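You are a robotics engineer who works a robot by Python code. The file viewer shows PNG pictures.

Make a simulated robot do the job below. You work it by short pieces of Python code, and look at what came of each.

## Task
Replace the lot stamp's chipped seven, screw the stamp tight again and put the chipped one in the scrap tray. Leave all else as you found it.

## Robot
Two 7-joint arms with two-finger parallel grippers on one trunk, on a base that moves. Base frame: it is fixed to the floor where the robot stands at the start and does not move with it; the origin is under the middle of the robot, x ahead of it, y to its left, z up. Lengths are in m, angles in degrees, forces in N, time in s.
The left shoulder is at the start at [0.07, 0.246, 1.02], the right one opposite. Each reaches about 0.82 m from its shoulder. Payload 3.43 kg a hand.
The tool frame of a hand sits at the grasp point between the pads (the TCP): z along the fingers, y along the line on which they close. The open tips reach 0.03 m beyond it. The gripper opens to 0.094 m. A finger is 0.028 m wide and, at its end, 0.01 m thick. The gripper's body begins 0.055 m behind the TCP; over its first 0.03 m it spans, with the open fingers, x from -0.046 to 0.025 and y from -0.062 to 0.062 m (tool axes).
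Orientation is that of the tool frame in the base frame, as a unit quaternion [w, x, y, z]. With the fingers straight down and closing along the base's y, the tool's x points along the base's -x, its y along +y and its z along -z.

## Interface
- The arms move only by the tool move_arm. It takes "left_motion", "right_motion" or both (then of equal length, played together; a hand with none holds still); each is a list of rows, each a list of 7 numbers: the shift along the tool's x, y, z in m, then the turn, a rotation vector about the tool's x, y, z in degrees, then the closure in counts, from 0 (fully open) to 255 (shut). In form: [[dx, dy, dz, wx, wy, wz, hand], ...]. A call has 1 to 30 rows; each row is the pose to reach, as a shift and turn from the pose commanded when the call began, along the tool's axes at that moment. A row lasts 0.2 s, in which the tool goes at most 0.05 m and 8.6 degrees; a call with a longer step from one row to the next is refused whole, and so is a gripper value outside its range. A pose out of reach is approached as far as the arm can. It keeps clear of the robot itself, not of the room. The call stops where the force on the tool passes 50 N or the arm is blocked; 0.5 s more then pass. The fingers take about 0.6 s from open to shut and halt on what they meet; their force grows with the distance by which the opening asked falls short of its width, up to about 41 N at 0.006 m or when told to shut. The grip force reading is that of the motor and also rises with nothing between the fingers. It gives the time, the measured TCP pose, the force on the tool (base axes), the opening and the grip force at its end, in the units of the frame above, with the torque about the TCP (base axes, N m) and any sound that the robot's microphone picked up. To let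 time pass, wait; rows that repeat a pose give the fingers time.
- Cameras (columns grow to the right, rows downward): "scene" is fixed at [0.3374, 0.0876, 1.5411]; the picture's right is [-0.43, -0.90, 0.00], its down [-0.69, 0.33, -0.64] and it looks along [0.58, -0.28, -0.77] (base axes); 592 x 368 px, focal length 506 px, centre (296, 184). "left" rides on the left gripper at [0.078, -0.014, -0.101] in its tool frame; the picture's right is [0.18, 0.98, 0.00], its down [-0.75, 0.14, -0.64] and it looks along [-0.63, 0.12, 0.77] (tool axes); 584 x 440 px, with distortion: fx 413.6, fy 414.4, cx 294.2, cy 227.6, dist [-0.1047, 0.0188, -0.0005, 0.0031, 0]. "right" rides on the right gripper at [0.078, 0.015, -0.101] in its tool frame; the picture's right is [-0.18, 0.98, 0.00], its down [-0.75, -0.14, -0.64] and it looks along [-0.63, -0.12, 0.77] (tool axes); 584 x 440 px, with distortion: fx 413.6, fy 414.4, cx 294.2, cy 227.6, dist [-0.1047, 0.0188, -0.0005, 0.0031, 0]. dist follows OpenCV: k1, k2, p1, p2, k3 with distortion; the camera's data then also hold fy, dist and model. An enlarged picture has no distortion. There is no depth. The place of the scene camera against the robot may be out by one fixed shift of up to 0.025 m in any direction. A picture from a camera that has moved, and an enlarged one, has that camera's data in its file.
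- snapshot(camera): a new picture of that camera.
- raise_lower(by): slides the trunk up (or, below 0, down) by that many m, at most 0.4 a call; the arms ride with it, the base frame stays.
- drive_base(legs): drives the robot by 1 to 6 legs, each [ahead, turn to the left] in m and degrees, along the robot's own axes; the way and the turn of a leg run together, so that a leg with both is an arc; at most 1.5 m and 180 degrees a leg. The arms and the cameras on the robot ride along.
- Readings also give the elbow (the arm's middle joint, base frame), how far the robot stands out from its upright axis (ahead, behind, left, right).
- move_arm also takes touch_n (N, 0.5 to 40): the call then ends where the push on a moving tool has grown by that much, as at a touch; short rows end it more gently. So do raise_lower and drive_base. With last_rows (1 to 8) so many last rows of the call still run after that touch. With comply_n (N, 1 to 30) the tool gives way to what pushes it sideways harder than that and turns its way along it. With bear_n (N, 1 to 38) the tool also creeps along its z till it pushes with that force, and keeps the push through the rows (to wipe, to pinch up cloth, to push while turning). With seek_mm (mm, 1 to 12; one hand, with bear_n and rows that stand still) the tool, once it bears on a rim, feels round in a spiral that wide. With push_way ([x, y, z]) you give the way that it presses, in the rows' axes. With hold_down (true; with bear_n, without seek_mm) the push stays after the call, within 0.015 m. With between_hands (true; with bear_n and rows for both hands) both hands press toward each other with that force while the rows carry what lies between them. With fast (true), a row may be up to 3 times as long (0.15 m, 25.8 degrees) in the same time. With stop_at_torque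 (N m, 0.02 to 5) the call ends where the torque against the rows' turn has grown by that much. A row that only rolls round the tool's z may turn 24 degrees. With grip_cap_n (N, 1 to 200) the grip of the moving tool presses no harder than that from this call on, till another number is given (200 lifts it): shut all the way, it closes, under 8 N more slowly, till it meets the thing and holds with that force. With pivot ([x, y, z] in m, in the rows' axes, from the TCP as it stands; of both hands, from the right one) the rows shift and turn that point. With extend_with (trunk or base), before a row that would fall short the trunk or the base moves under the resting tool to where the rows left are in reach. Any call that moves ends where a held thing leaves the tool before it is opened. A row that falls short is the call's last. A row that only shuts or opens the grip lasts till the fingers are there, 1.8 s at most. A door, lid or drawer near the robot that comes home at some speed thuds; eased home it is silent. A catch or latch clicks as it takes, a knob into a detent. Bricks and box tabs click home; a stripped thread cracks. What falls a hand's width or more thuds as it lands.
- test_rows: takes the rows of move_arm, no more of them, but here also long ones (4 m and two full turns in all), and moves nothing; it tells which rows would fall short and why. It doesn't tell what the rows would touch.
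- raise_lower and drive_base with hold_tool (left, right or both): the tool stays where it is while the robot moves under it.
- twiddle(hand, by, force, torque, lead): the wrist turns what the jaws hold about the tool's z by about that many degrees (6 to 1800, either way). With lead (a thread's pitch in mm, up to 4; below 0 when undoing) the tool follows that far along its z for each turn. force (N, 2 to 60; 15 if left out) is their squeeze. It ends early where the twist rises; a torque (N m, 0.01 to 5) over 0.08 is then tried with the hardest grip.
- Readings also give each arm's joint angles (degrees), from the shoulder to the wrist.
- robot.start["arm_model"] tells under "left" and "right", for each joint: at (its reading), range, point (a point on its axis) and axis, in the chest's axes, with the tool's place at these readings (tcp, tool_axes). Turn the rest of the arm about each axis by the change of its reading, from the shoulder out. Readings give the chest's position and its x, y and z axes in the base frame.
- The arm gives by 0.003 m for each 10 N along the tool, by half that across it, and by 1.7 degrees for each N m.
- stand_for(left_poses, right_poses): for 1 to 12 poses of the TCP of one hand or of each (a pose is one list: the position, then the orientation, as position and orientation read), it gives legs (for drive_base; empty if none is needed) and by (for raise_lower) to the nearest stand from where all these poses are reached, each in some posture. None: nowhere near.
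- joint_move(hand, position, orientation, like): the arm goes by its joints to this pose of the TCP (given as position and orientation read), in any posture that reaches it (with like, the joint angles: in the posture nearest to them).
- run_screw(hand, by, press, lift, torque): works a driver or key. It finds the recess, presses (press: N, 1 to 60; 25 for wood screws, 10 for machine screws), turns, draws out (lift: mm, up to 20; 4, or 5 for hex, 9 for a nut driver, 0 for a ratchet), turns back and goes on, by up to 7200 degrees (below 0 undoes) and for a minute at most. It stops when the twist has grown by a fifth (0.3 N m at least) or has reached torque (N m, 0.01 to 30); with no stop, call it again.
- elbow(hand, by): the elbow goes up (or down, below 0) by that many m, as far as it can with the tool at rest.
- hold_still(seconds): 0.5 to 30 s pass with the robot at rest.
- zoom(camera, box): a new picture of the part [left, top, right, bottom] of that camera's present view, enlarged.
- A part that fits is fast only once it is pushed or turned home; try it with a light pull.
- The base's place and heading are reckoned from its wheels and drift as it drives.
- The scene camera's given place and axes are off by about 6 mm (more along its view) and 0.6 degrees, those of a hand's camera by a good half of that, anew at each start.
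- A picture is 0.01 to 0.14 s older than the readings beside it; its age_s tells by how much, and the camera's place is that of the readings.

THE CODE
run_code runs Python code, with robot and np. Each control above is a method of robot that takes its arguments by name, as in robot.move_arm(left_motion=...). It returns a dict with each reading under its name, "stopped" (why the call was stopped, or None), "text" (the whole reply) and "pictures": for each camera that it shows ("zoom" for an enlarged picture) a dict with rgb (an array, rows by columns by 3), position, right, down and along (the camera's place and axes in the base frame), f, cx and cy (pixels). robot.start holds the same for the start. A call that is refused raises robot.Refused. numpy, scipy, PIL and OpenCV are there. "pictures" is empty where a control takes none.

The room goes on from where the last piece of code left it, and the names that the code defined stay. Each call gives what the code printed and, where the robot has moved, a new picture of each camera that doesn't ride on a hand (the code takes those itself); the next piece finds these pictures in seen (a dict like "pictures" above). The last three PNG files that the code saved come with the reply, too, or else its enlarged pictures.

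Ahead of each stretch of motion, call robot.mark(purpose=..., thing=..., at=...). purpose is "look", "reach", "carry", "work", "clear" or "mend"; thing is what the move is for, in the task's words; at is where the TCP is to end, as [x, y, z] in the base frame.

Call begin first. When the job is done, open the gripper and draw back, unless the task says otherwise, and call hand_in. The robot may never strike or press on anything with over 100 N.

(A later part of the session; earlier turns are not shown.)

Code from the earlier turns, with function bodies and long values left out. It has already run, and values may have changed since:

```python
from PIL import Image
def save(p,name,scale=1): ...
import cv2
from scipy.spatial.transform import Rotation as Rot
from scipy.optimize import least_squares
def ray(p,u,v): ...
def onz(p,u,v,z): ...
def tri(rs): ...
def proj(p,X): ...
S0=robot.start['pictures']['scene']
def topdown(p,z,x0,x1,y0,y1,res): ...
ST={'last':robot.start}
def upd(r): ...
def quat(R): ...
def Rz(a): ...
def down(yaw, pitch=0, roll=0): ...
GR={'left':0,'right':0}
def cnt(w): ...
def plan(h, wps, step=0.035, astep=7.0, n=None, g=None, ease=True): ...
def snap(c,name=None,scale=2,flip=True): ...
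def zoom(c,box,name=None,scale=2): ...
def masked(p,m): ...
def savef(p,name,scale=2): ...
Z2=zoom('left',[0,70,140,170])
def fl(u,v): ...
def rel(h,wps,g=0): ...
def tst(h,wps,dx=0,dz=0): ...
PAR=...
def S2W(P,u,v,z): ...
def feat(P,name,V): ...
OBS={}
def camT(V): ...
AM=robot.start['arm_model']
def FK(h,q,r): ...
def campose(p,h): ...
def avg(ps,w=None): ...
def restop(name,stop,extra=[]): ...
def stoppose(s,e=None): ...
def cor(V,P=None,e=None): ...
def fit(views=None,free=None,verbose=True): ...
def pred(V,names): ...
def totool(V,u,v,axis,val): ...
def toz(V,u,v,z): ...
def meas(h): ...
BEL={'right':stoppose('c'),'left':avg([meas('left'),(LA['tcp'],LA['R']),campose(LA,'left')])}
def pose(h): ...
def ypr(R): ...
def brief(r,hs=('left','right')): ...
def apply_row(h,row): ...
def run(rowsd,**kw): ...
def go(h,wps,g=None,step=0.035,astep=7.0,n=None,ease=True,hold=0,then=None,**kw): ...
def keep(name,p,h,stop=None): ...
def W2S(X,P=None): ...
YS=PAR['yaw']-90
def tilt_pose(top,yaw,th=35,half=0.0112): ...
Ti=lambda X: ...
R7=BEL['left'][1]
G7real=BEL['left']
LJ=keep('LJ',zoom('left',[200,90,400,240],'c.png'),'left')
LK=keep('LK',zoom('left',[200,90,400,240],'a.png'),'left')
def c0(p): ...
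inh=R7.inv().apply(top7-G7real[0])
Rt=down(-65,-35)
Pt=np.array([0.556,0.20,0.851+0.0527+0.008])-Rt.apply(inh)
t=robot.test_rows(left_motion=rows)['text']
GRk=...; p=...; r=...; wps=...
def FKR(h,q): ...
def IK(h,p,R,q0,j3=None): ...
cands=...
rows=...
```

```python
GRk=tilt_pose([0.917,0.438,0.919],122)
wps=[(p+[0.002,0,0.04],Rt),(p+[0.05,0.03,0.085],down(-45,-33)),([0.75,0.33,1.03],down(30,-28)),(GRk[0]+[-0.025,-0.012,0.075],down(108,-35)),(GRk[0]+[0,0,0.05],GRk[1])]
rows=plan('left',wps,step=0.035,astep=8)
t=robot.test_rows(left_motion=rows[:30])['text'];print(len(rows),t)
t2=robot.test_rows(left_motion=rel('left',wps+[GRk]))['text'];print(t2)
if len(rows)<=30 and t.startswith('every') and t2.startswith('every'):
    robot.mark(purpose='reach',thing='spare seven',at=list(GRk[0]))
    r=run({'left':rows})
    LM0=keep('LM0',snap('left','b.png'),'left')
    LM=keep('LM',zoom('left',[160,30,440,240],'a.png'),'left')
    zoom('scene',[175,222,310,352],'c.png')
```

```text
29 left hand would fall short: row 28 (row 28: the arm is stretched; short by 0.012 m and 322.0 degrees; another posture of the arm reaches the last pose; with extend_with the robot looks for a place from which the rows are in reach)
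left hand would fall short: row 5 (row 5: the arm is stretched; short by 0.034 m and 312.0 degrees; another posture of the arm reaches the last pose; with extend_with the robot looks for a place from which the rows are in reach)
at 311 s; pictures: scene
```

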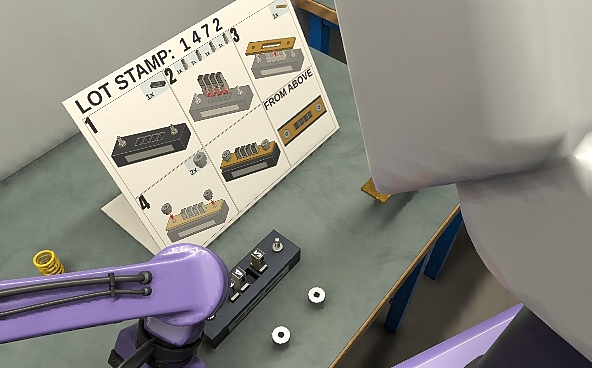

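```python
def unwrap(rows):
    prev=np.zeros(3)
    for row in rows:
        v=np.array(row[3:6]);n=np.linalg.norm(v)
        if n>90:
            w=v*(n-360)/n
            if np.linalg.norm(w-prev)<np.linalg.norm(v-prev): v=w
        row[3:6]=map(float,v);prev=v
    return rows
_plan=plan
def plan(*a,**k): return unwrap(_plan(*a,**k))
rows=plan('left',wps,step=0.035,astep=8)
t=robot.test_rows(left_motion=rows[:30])['text'];print(len(rows),t)
t2=robot.test_rows(left_motion=unwrap(rel('left',wps+[GRk])))['text'];print(t2)
if len(rows)<=30 and t.startswith('every') and t2.startswith('every'):
    robot.mark(purpose='reach',thing='spare seven',at=list(GRk[0]))
    r=run({'left':rows})
    LM0=keep('LM0',snap('left','b.png'),'left')
    LM=keep('LM',zoom('left',[160,30,440,240],'a.png'),'left')
    zoom('scene',[175,222,310,352],'c.png')
```

```text
29 every row is in reach
every row is in reach
t 317.2 stopped None
left [0.9121 0.4479 0.9926] ypr [122.28  -0.09 -34.63] | bel [0.9119 0.4461 0.9911] [122.   0. -35.] F [0.1, -0.9, -0.4] T [0.02, 0.02, 0.05] gap 0.0343 gf 0.1 q [123.9, 54.9, 35.0, 60.0, -3.8, -78.2, 126.3]
  > left joints allow a turn about the tool's z of: [320.0, -60.0]
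at 317 s; pictures: scene, b.png, a.png, c.png
```

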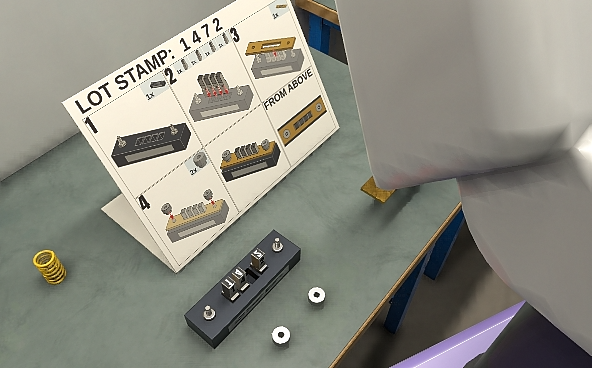

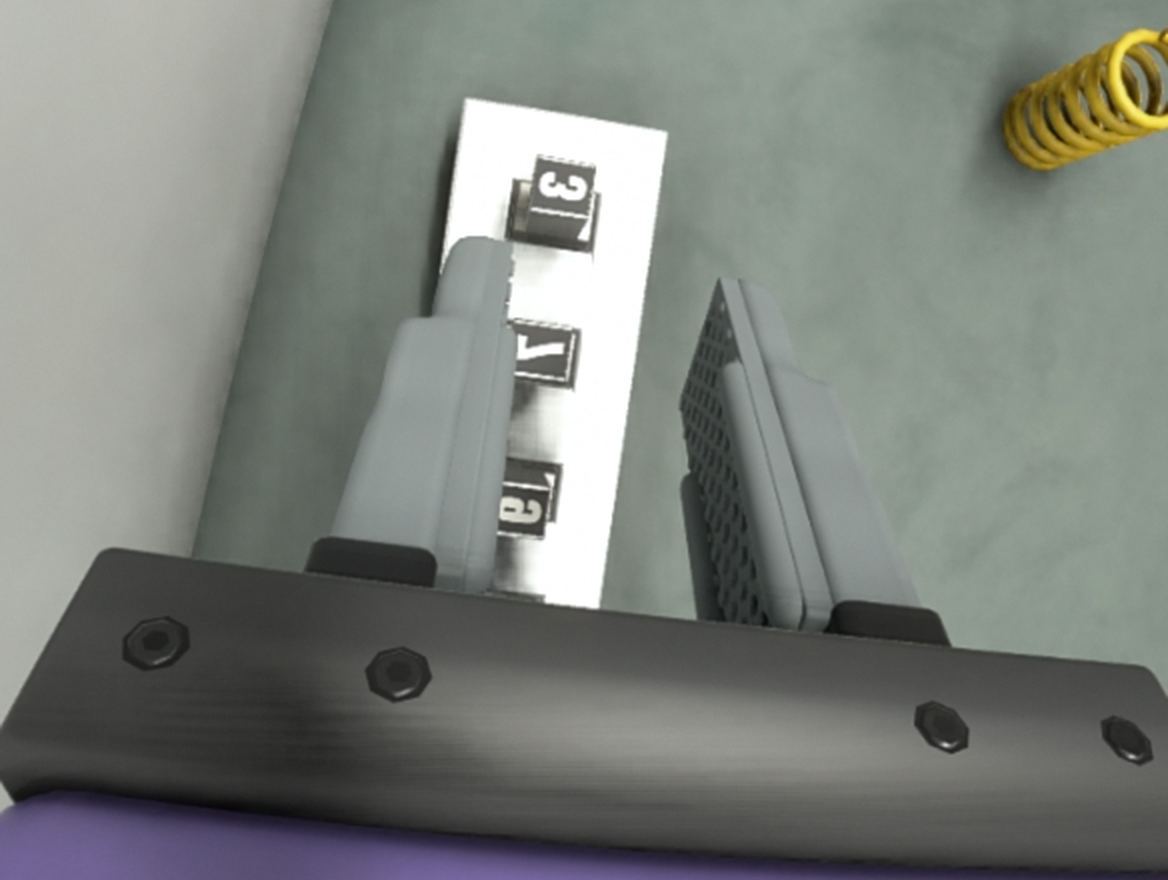

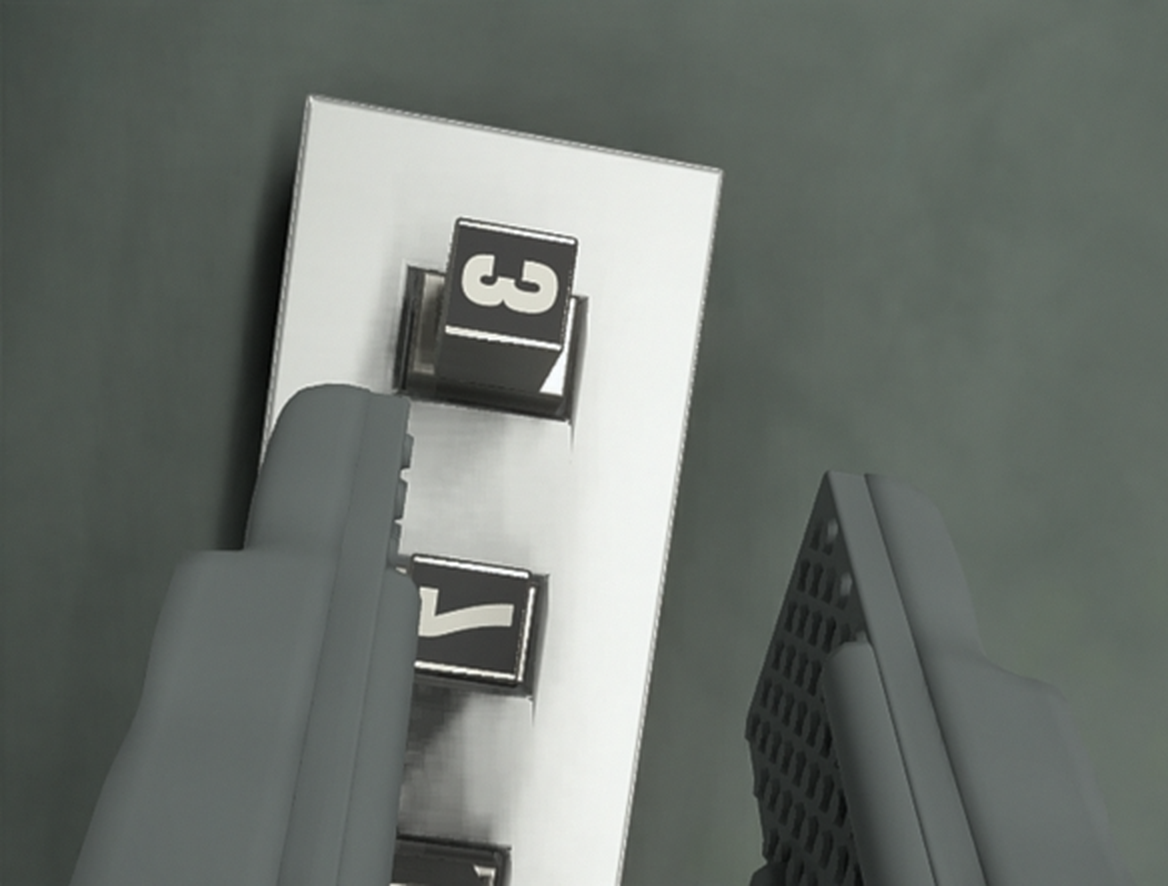

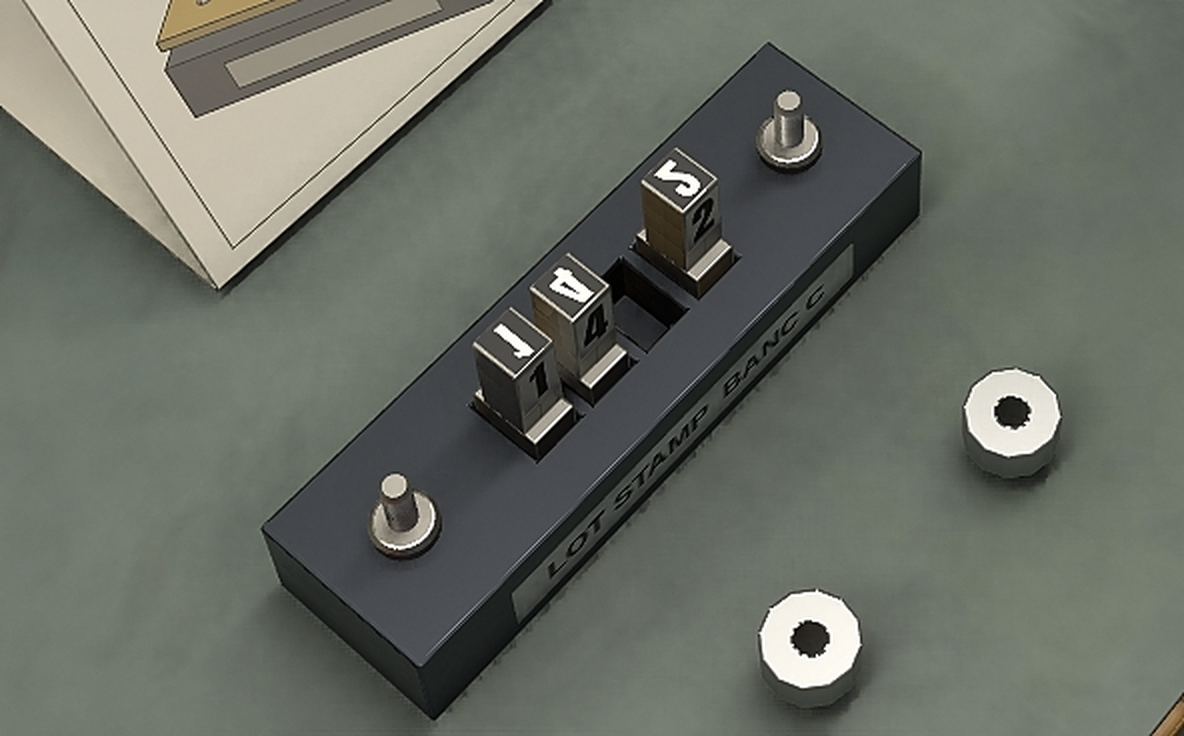

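```python
c3=[(456,216),(580,237),(563,353),(443,333)]
c7=[(413,553),(533,569),(519,688)]
for z in (0.912,0.916,0.92):
    W=np.array([toz(LM,*c,z) for c in c3]);print(z,[round(np.linalg.norm(W[i]-W[(i+1)%4]),5) for i in range(4)])
Z2c=c0(Z2)
for a,b in [((533,569),(941,283)),((519,688),(850,259)),((413,553),(924,234))]:
    print(tri([ray(cor(LM),(a[0]-.5)/2,(a[1]-.5)/2),ray(Z2c,584-(b[0]+.5)/2,Z2['rgb'].shape[0]-(b[1]+.5)/2)]))
z=0.916
W3=np.array([toz(LM,*c,z) for c in c3]);W7=np.array([toz(LM,*c,z) for c in c7]);print(W3.mean(0),W7)
ang=lambda d:np.degrees(np.arctan2(d[1],d[0]))
print('type yaw',ang(W7[2]-W7[1]),ang(W7[0]-W7[1])+90,'3->7',ang(W7[1]-W3[1]),'rack edge',ang(toz(LM,623,886,0.875)-toz(LM,723,170,0.875)))
```

```text
0.912 [np.float64(0.01507), np.float64(0.01388), np.float64(0.01467), np.float64(0.0138)]
0.916 [np.float64(0.01478), np.float64(0.01361), np.float64(0.01438), np.float64(0.01353)]
0.92 [np.float64(0.01449), np.float64(0.01334), np.float64(0.0141), np.float64(0.01326)]
(array([0.9238, 0.4299, 0.9159]), [0.00044582850441547906, 0.00044582850441547])
(array([0.9159, 0.4416, 0.916 ]), [0.0007885788514587017, 0.0007885788514585169])
(array([0.9358, 0.4382, 0.9168]), [0.00019305663565976063, 0.0001930566356596392])
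[0.9473 0.4069 0.916 ] [[0.9358 0.4384 0.916 ]
 [0.9237 0.4304 0.916 ]
 [0.9157 0.4423 0.916 ]]
type yaw 123.81253108694293 123.5587800729108 3->7 122.4491450689224 rack edge 122.93492455407845
at 317 s; pictures: none, as the robot has not moved
```

```python
BEL['left']=stoppose(LM['stop'])
c=(W7[0]+W7[2])/2;c[2]=0.9172
GRk=tilt_pose(c,123.0)
r=go('left',[(GRk[0]+[0,0,0.022],GRk[1]),GRk],g=cnt(0.026),step=0.013)
LN=keep('LN',zoom('left',[200,90,400,240],'a.png'),'left')
```

```text
t 318.6 stopped None
left [0.9205 0.4491 0.9392] ypr [122.86  -0.09 -35.21] | bel [0.9205 0.4484 0.9393] [123.   0. -35.] F [-0.5, 0.3, -0.6] T [0.05, 0.03, 0.0] gap 0.0263 gf 0.1 q [115.8, 53.5, 35.9, 57.0, -1.4, -72.8, 119.7]
  > left joints allow a turn about the tool's z of: [310.0, -60.0]
at 319 s; pictures: scene, a.png
```

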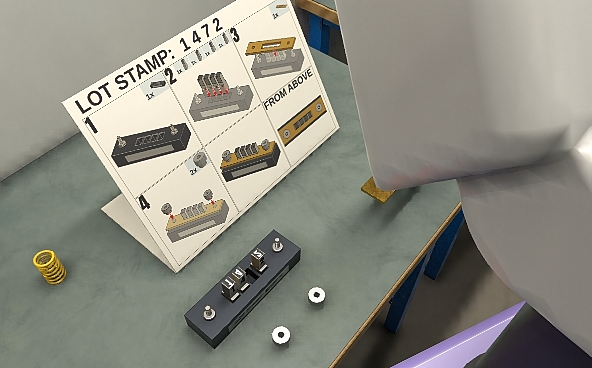

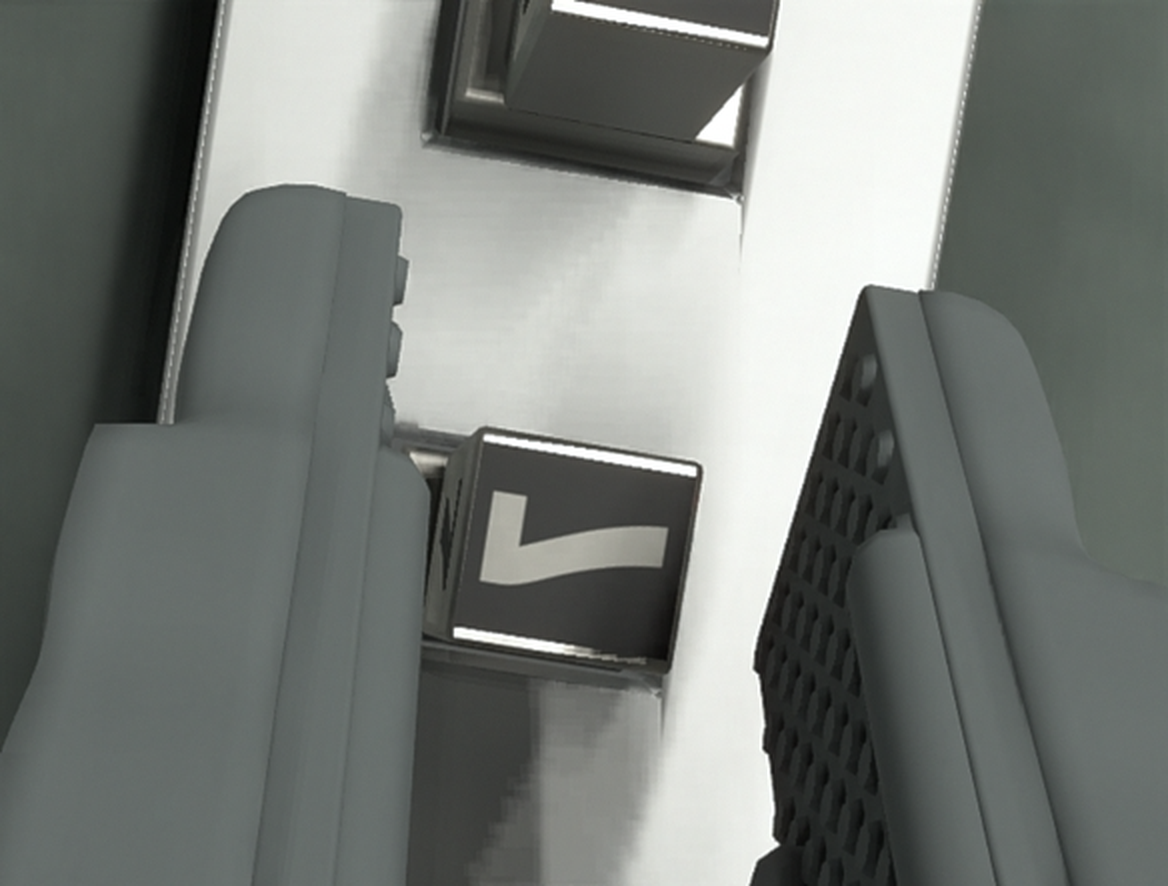

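```python
rows=rel('left',[(GRk[0]-[0,0,0.0012],GRk[1])],GR['left']);rows+=[rows[0][:6]+[255]]
r=run({'left':rows},grip_cap_n=22)
LO=keep('LO',zoom('left',[200,90,400,240],'b.png'),'left')
p=BEL['left'][0].copy();Rk=BEL['left'][1]
robot.mark(purpose='carry',thing='spare seven',at=list(G7real[0]))
r=run({'left':rel('left',[(p+[0,0,z],Rk) for z in (0.002,0.006,0.011,0.016,0.021,0.026)],255)},touch_n=8)
LP=keep('LP',zoom('left',[200,90,400,240],'a.png'),'left')
```

```text
t 319.6 stopped None
left [0.9197 0.4494 0.94  ] ypr [122.89  -0.18 -35.16] | bel [0.9205 0.4484 0.9381] [123.   0. -35.] F [0.1, 0.1, 0.6] T [0.02, 0.0, 0.01] gap 0.0142 gf 23.6 q [115.7, 53.5, 35.8, 57.0, -1.4, -72.7, 119.7]
  > left joints allow a turn about the tool's z of: [310.0, -60.0]
t 321.3 stopped None
left [0.9219 0.4484 0.966 ] ypr [122.89  -0.18 -35.16] | bel [0.9205 0.4484 0.9641] [123.   0. -35.] F [0.5, -0.9, -0.2] T [-0.02, 0.0, 0.02] gap 0.0142 gf 23.5 q [119.2, 53.2, 34.8, 57.3, -1.2, -75.3, 122.5]
  > left joints allow a turn about the tool's z of: [310.0, -60.0]
at 321 s; pictures: scene, b.png, a.png
```

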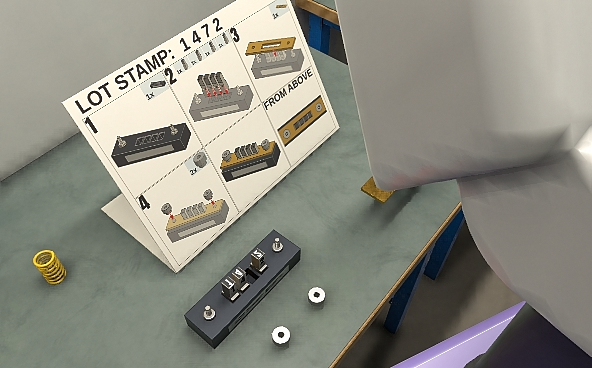

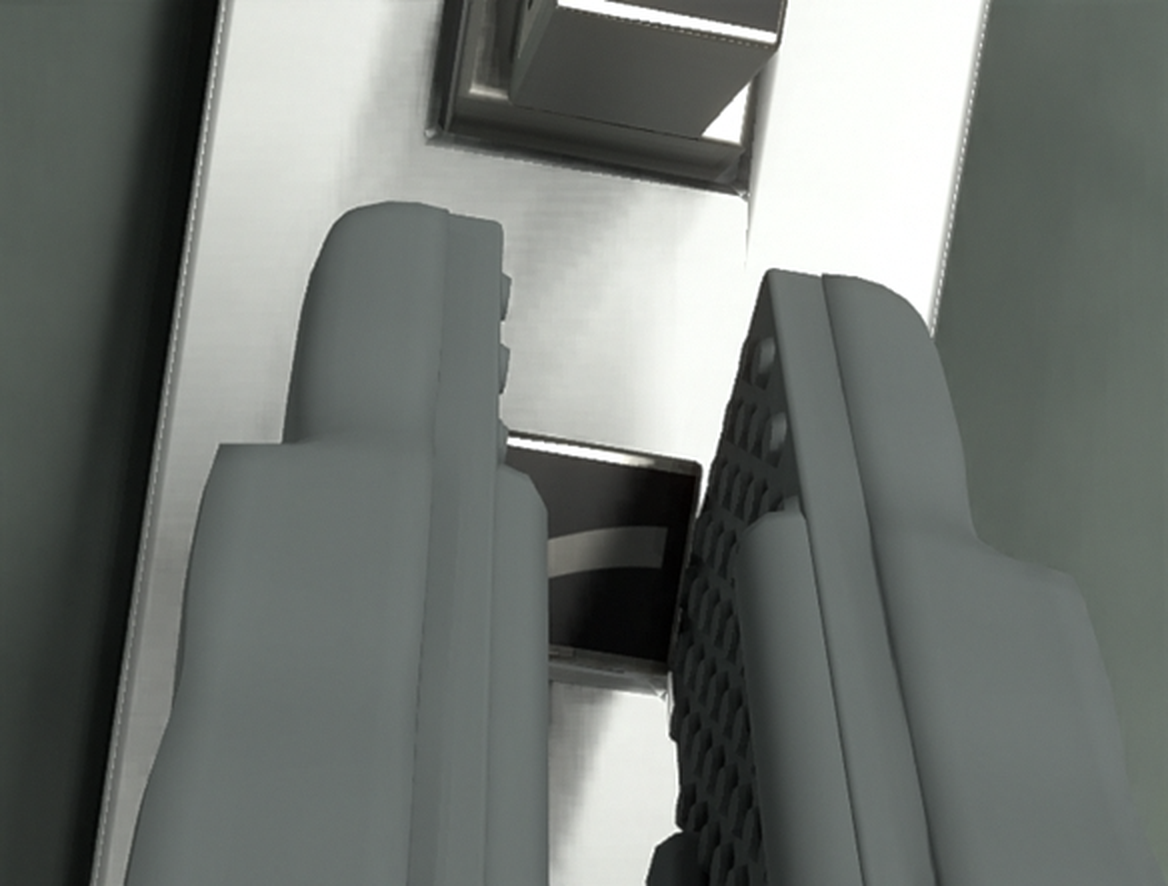

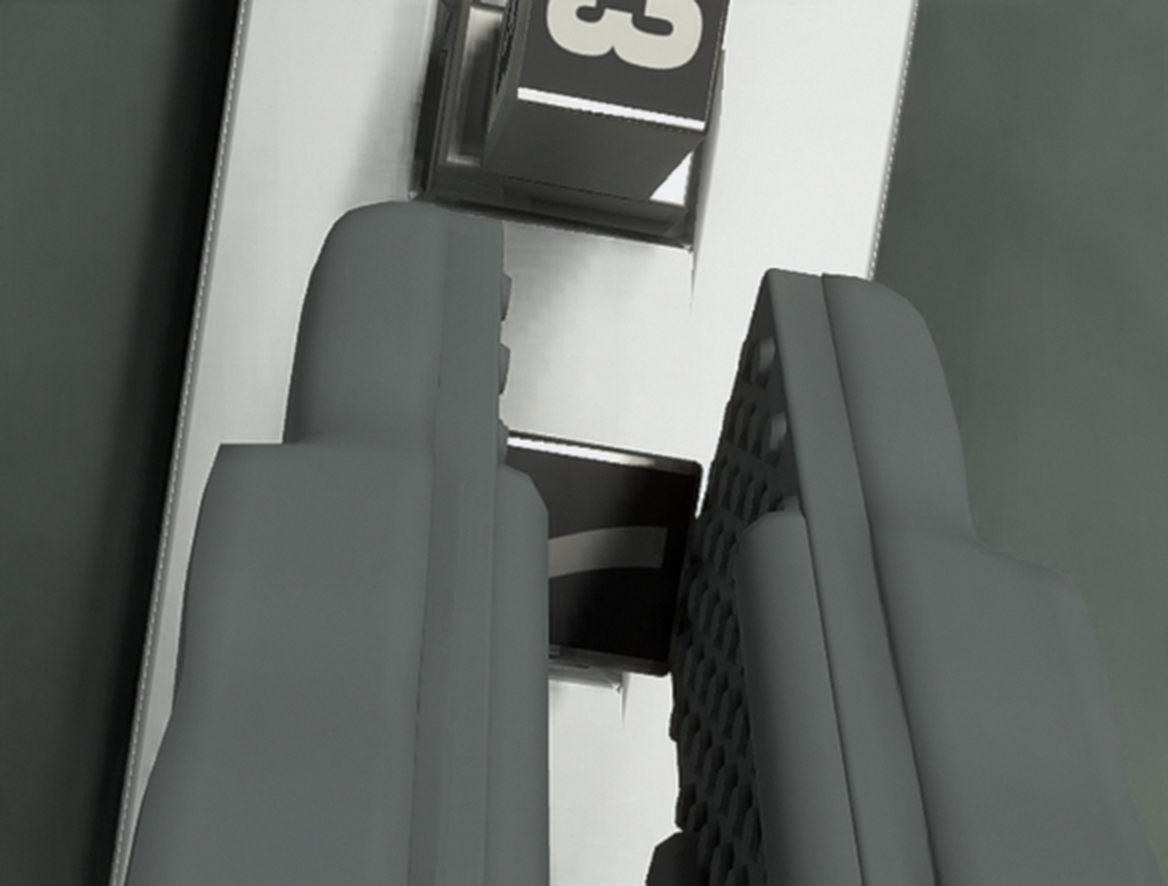

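```python
Sc=cor(dict(S0,hand='scene'))
b0=onz(Sc,176,273,PAR['z0']);b1=onz(Sc,341,128,PAR['z0']);print(W2S(b0),W2S(b1))
e=(b1-b0)/np.linalg.norm(b1-b0)
o_,d_=ray(Sc,62,101);tl=o_+d_*((b0-o_)@e)/(d_@e);print(tl,W2S(tl))
SH=np.array([b0+s*(b1-b0)+t*(tl-b0) for s in np.linspace(0,1,30) for t in np.linspace(0,1,25)])
def clear(h,rows):
    p0,R0=BEL[h];m=[]
    for row in rows:
        p=p0+R0.apply(row[:3]);R=R0*Rot.from_rotvec(np.radians(row[3:6]))
        sp=[([0,0,0.02],.025),([0,0,-.07],.065),([0,0,-.13],.06),([0,0,-.19],.065),([.078,0,-.1],.035)]
        m.append(min(np.linalg.norm(SH-(p+R.apply(c)),axis=1).min()-rad for c,rad in sp))
    return np.round(m,3)
p=BEL['left'][0].copy();H=G7real[0]
wps=[(p+[0,0,0.045],Rk),(p+[-0.05,-0.02,0.07],down(105,-35)),([0.72,0.29,1.04],down(25,-35)),([0.665,0.11,1.03],down(-40,-35)),(H+[-0.004,0.01,0.075],down(-63,-35)),(H+[0,0,0.062],R7)]
rows=plan('left',wps,n=30)
print(robot.test_rows(left_motion=rows)['text']);print(clear('left',rows))
d=np.diff(np.array([[0]*7]+rows),axis=0);print(np.linalg.norm(d[:,:3],axis=1).max(),np.linalg.norm(d[:,3:6],axis=1).max())
```

```text
[-0.0483  0.1047  0.8507] [0.3771 0.101  0.8507]
[0.9069 0.1594 1.114 ] [-0.047   0.2552  1.114 ]
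every row is in reach
[0.249 0.25  0.244 0.239 0.235 0.227 0.219 0.211 0.204 0.199 0.189 0.178
 0.167 0.157 0.147 0.14  0.12  0.095 0.078 0.069 0.072 0.084 0.098 0.107
 0.117 0.121 0.126 0.13  0.134 0.13 ]
0.029670715933720504 7.929177725207539
at 321 s; pictures: scene
```

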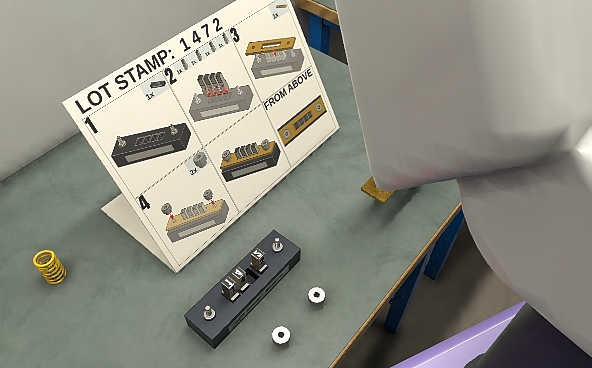

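```python
r=run({'left':rows})
LQ=keep('LQ',zoom('left',[200,90,400,240],'a.png'),'left')
LQ0=keep('LQ0',snap('left','c.png'),'left')
SQ=keep('SQ',zoom('scene',[200,205,300,305],'b.png'),'scene')
print(pred(LQ,['t1_FL','t1_BL','t1_FR','t1_BR','t4_FL','t4_BL','t4_BR','t2_BL','t2_BR']));print(pred(LQ0,['tab_L','tab_R','st_L','st_R']))
```

```text
t 327.8 stopped None
left [ 0.7043 -0.0088  1.0075] ypr [-65.05  -0.1  -35.  ] | bel [ 0.7031 -0.008   1.0049] [-65.17  -0.   -35.  ] F [0.2, 0.3, -0.2] T [-0.01, 0.0, -0.02] gap 0.0142 gf 23.9 q [115.6, -3.8, 68.7, 78.1, 0.8, -141.6, 63.2]
  > left joints allow a turn about the tool's z of: [260.0, -80.0]
{'t1_FL': [490.4, 15.7], 't1_BL': [651.2, 44.7], 't1_FR': [468.2, 168.6], 't1_BR': [628.4, 196.3], 't4_FL': [457.1, 245.5], 't4_BL': [617.0, 272.5], 't4_BR': [594.6, 421.9], 't2_BL': [550.1, 718.2], 't2_BR': [528.4, 863.2]}
{'tab_L': [282.3, 215.6], 'tab_R': [249.6, 472.5], 'st_L': [610.4, 67.3], 'st_R': [532.2, 591.8]}
at 328 s; pictures: scene, a.png, c.png, b.png
```

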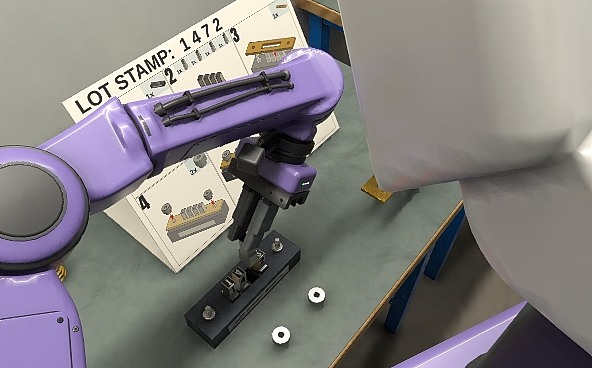

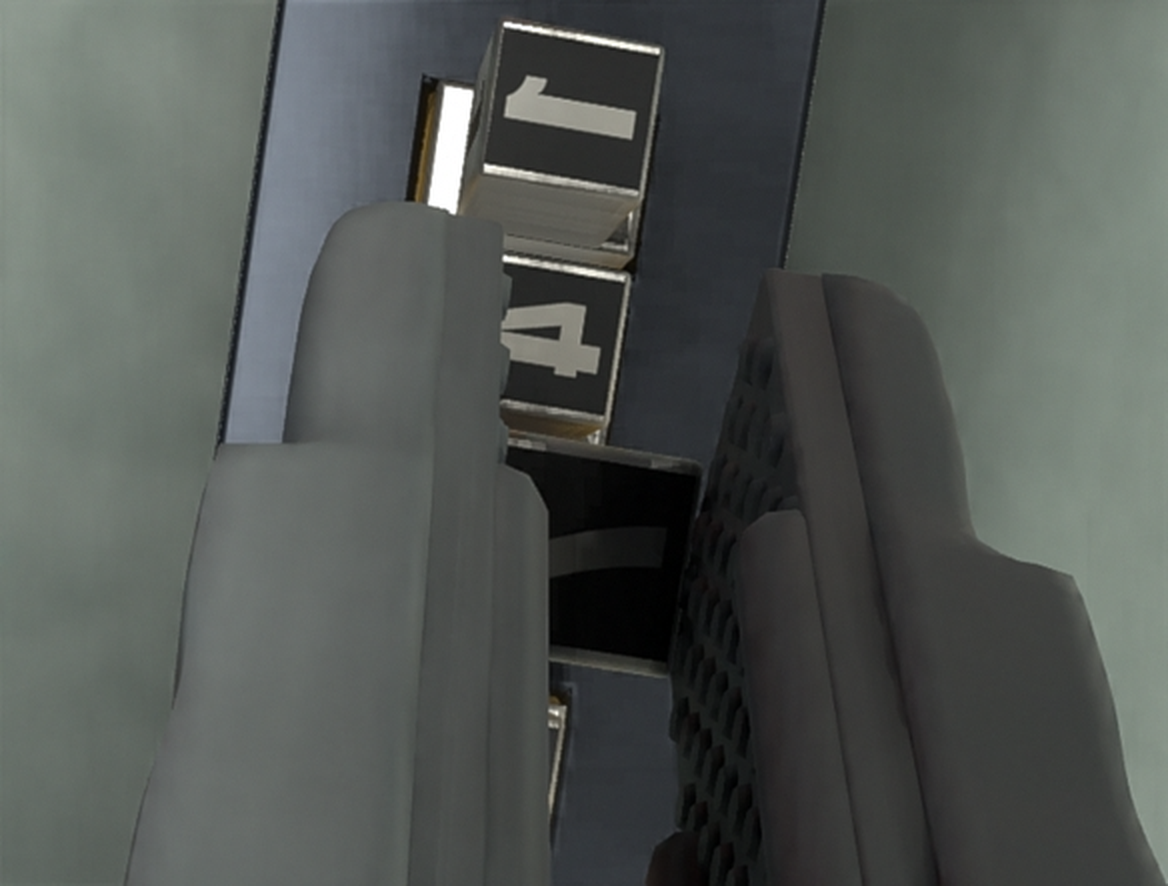

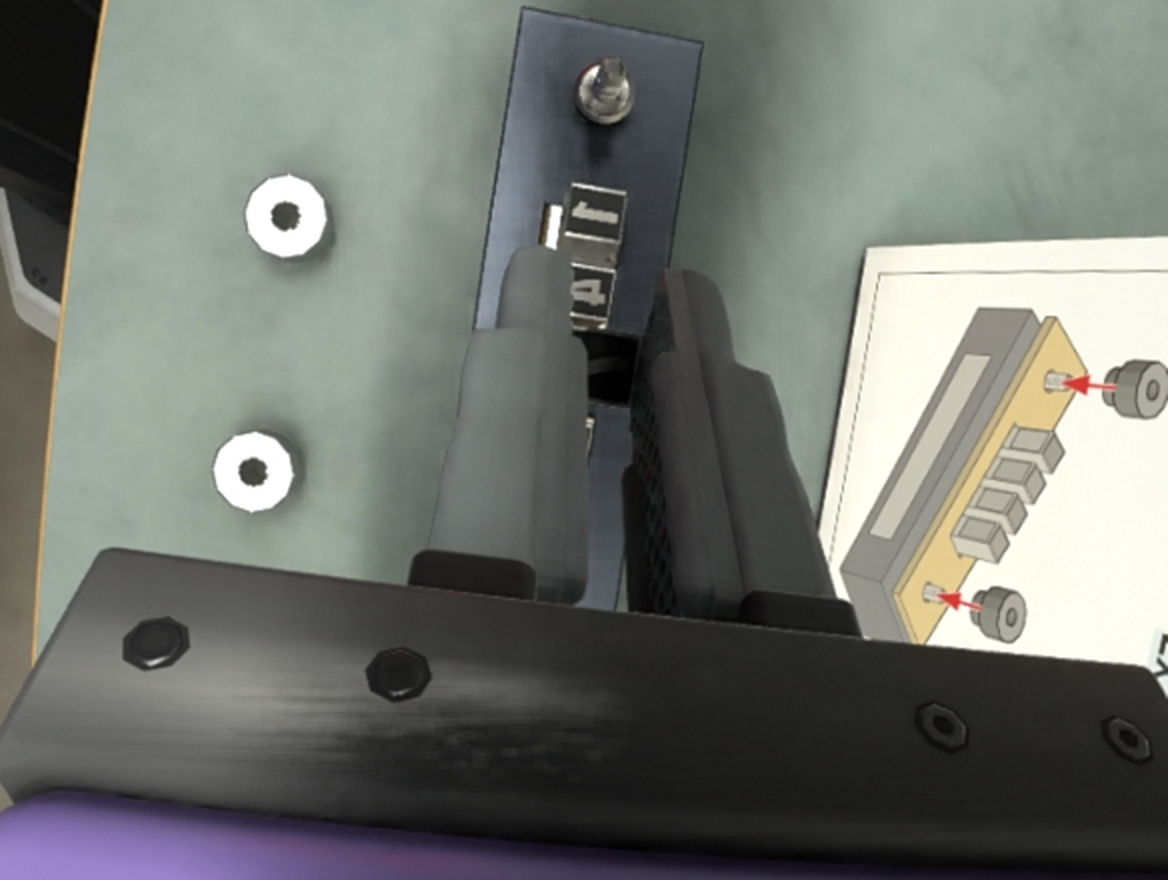

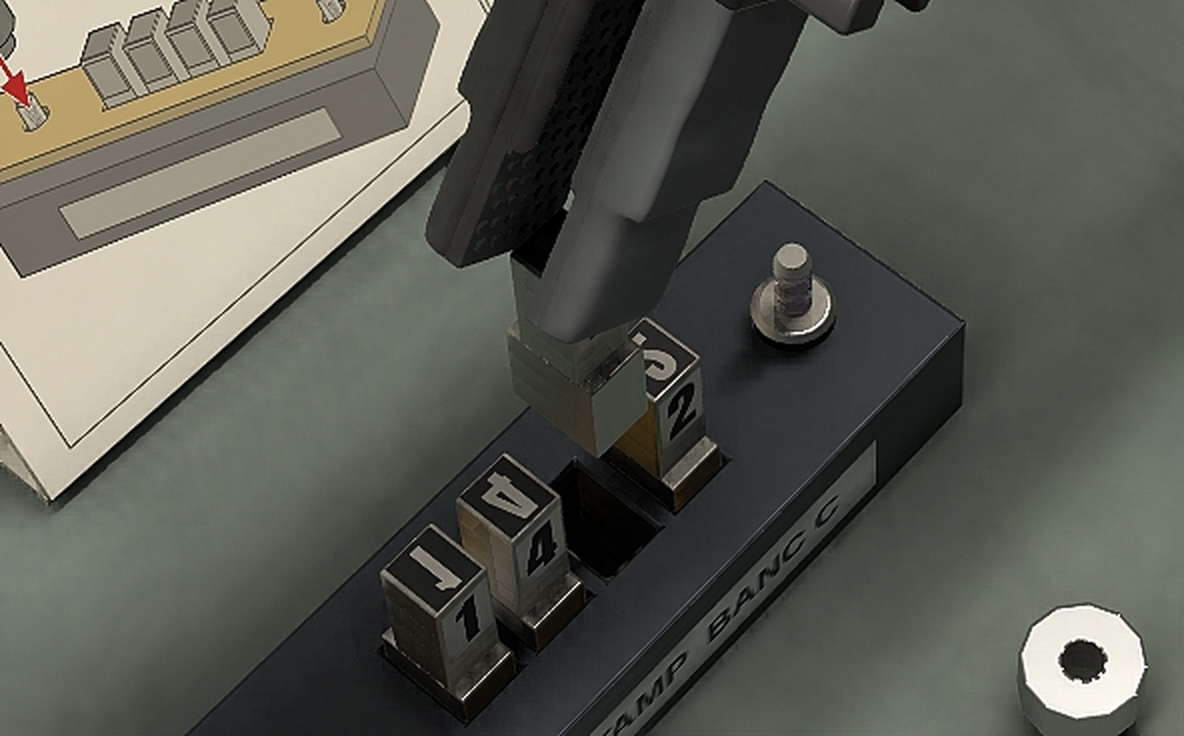

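```python
OBS['LQ']=dict(t1_FL=(502,19),t1_BL=(665,47),t1_FR=(482,170),t1_BR=(642,199),t4_BL=(631,274),t4_BR=(609,424),t2_BL=(566,706))
OBS['LQ0']=dict(tab_L=(286,215),tab_R=(253,471),bt_FL=(523,7),bt_BL=(704,42))
del OBS['LQ']['t2_BL']
OBS['LJ']=dict(t4_FL=(522,115),t4_BL=(750,151),t4_BR=(716,368),t1_BR=(767,43))
OBS['LK']=dict(t4_FL=(502,159),t4_BL=(710,192),t4_BR=(679,389),t1_BR=(725,95),t1_FR=(518,59))
fit(['LQ','LQ0','LJ','LK'],[])
for V in (LJ,LK,LQ): q=stoppose(V['stop']);print(W2S(q[0]),ypr(q[1]))
print('nominal',W2S(H))
V=cor(SQ)
for uv in [(598,458),(647,412),(514,398)]:
    print([W2S(toz(SQ,*uv,z)) for z in (0.929,0.931,0.933)])
```

```text
LQ rms 0.88 []
LQ0 rms 1.15 []
LJ rms 1.27 []
LK rms 1.08 []
{'l303.8': [-0.2, 1.3, -0.8, -0.1, 0.0, -0.2], 'l305.2': [0.2, 0.4, -0.9, -0.1, -0.0, -0.1], 'l327.8': [-1.5, -0.7, 0.0, -0.2, 0.1, 0.3]}
[0.0195 0.0002 0.9429] [-65.13   0.03 -34.97]
[0.0194 0.0001 0.9583] [-65.12   0.01 -34.92]
[ 0.0203 -0.0009  1.0062] [-65.08  -0.05 -34.97]
nominal [0.0194 0.     0.9429]
[array([ 0.0038, -0.0106,  0.929 ]), array([ 0.003 , -0.0115,  0.931 ]), array([ 0.0022, -0.0123,  0.933 ])]
[array([ 0.0172, -0.0109,  0.929 ]), array([ 0.0163, -0.0118,  0.931 ]), array([ 0.0155, -0.0126,  0.933 ])]
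[array([0.003 , 0.0106, 0.929 ]), array([0.0022, 0.0096, 0.931 ]), array([0.0014, 0.0087, 0.933 ])]
at 328 s; pictures: none, as the robot has not moved
```

```python
BEL['left']=stoppose(LQ['stop'])
Hh=S2W(PAR,0.0196,0,0.9429);R7=down(YS,-35)
r=go('left',[(Hh+[0,0,0.045],R7),(Hh+[0,0,0.023],R7)],step=0.012)
r=run({'left':rel('left',[(Hh+[0,0,z],R7) for z in (0.021,0.019,0.017,0.015,0.013,0.010,0.007,0.005,0.003,0.002,0.001,0,-0.001,-0.002,-0.003,-0.004)],255)},touch_n=3.5)
LR=keep('LR',zoom('left',[200,90,400,240],'a.png'),'left')
SR=keep('SR',zoom('scene',[200,215,300,305],'b.png'),'scene')
```

```text
t 329.1 stopped None
left [ 0.7033 -0.0081  0.9669] ypr [-65.08  -0.01 -35.06] | bel [ 0.7032 -0.0082  0.9659] [-65.17  -0.   -35.  ] F [-0.1, -0.7, -1.3] T [0.02, 0.0, 0.04] gap 0.0142 gf 23.8 q [110.3, -3.6, 68.1, 79.0, -7.0, -136.9, 61.3]
  > left joints allow a turn about the tool's z of: [260.0, -90.0]
t 330.6 stopped stopped in row 5 (left hand): the force on the tool changed by as much as was asked; the commanded pose now lies on the row's line, as far along as the tool got
left [ 0.7038 -0.0079  0.9614] ypr [-65.05  -0.1  -35.  ] | bel [ 0.7038 -0.0079  0.9614] [-65.05  -0.1  -35.  ] F [-1.0, -0.7, -1.5] T [-0.07, -0.01, 0.0] gap 0.0142 gf 23.7 q [109.7, -3.6, 67.9, 79.0, -8.1, -135.9, 60.8]
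  > left joints allow a turn about the tool's z of: [260.0, -90.0]
  > stopped in row 5 (left hand): the force on the tool changed by as much as was asked; the commanded pose now lies on the row's line, as far along as the tool got
at 331 s; pictures: scene, a.png, b.png
```

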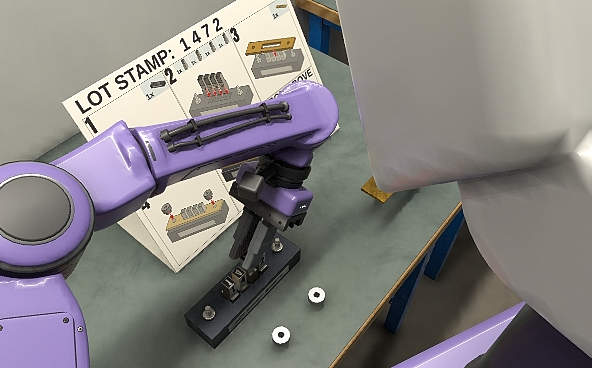

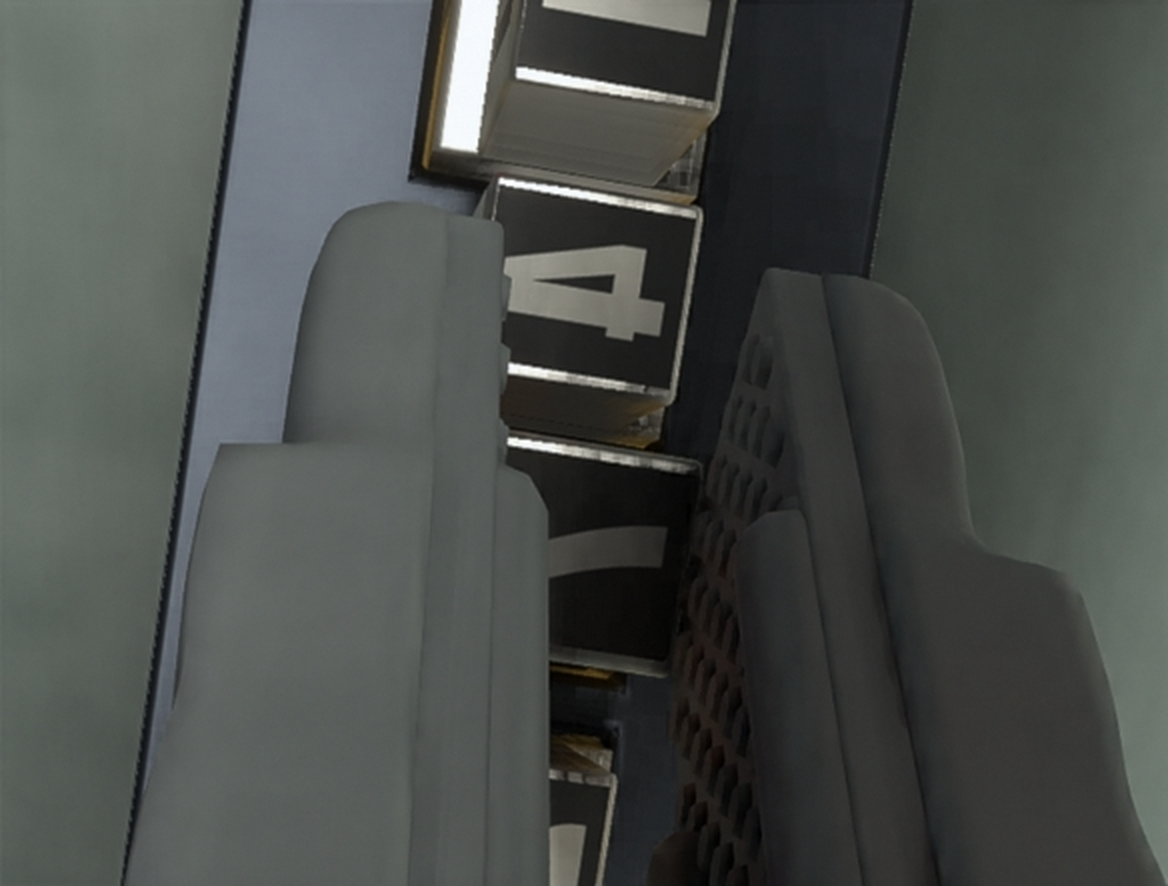

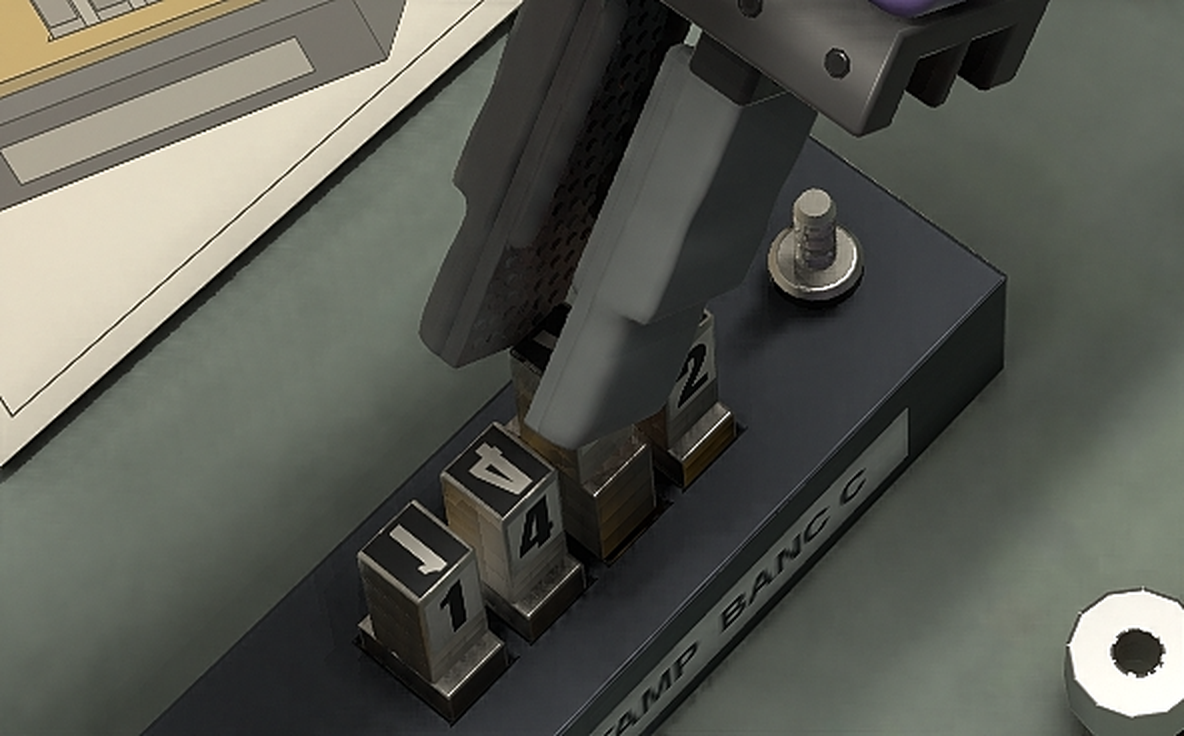

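```python
OBS['LR']=dict(t4_FL=(498,176),t4_BL=(703,207),t4_BR=(674,403),t1_BR=(719,111),t1_FR=(514,78))
fit(['LR'],[]);q=stoppose(LR['stop']);print(W2S(q[0]),ypr(q[1]))
SR2=keep('SR2',zoom('scene',[230,260,270,295],'b.png'),'scene')
def ov(V,pts,name):
    im=cv2.resize(V['rgb'],None,fx=2,fy=2,interpolation=cv2.INTER_CUBIC)
    im=(255*(im/255.)**0.6).astype(np.uint8)
    for X in pts:
        u,v=proj(cor(V),X)[0]*2+.5;cv2.drawMarker(im,(int(round(u)),int(round(v))),(0,255,0),cv2.MARKER_CROSS,9,1)
    Image.fromarray(im).save(name)
ov(SR2,[S2W(PAR,0.00995+a*0.0085,b*0.0124,PAR['zb']) for a in(-1,1) for b in(-1,1)]+[S2W(PAR,0.00995+a*0.0066,-0.0108,PAR['zb']) for a in(-1,1)],'b.png')
```

```text
LR rms 1.64 []
{'l330.6': [-1.0, 1.7, -1.1, -0.0, 0.2, -0.5]}
[0.0187 0.0001 0.9605] [-65.1   -0.13 -34.98]
at 331 s; pictures: b.png
```

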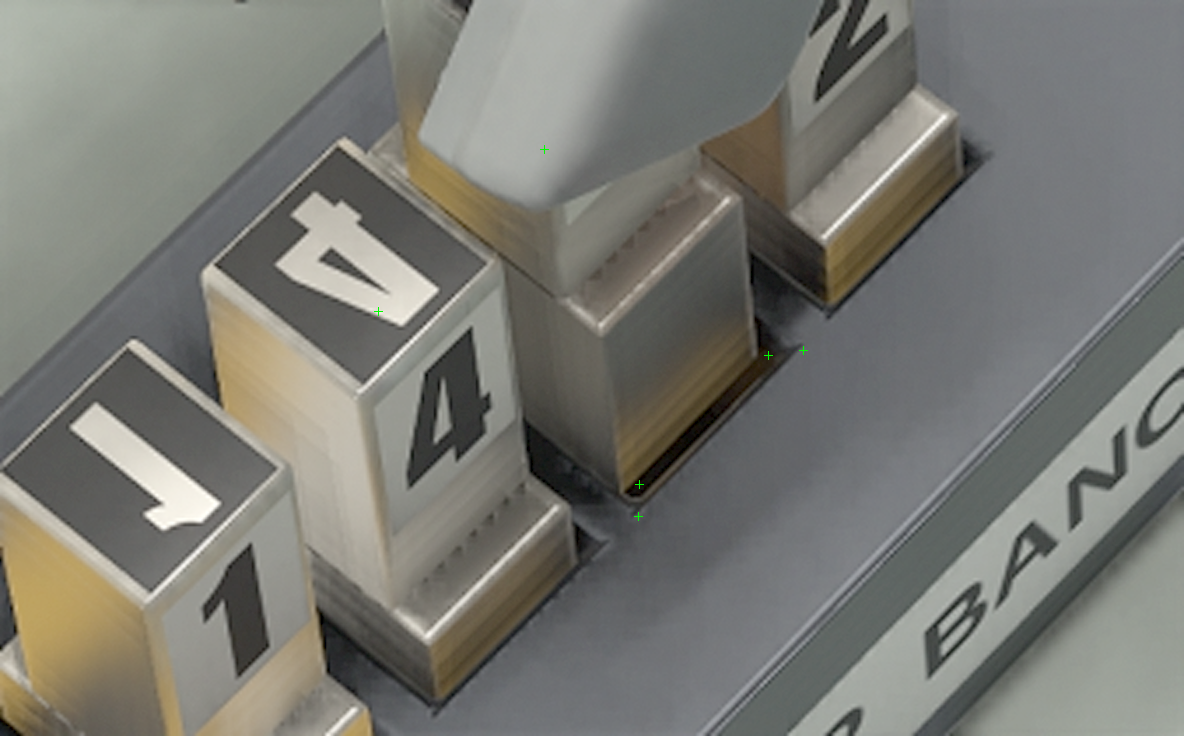

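```python
BEL['left']=q
Hh=S2W(PAR,0.0198,0,0.9429)
r=run({'left':rel('left',[(Hh+[0,0,z],R7) for z in (0.018,0.0165,0.015,0.013,0.010,0.007,0.005,0.003,0.002,0.001,0,-0.001,-0.002,-0.003,-0.004)],255)},touch_n=3.5)
LS=keep('LS',zoom('left',[200,90,400,240],'a.png'),'left')
SS=keep('SS',zoom('scene',[225,250,275,298]),'scene');ov(SS,[],'b.png')
```

```text
t 333.5 stopped stopped in row 12 (left hand): the force on the tool changed by as much as was asked; the commanded pose now lies on the row's line, as far along as the tool got
left [ 0.7032 -0.0103  0.9449] ypr [-65.49   0.23 -35.17] | bel [ 0.7032 -0.0103  0.9449] [-65.49   0.23 -35.17] F [-1.7, 0.1, 0.8] T [0.01, 0.14, 0.01] gap 0.0142 gf 23.3 q [107.8, -4.5, 67.2, 78.4, -10.9, -134.3, 59.8]
  > left joints allow a turn about the tool's z of: [260.0, -90.0]
  > stopped in row 12 (left hand): the force on the tool changed by as much as was asked; the commanded pose now lies on the row's line, as far along as the tool got
at 333 s; pictures: scene, a.png, b.png
```

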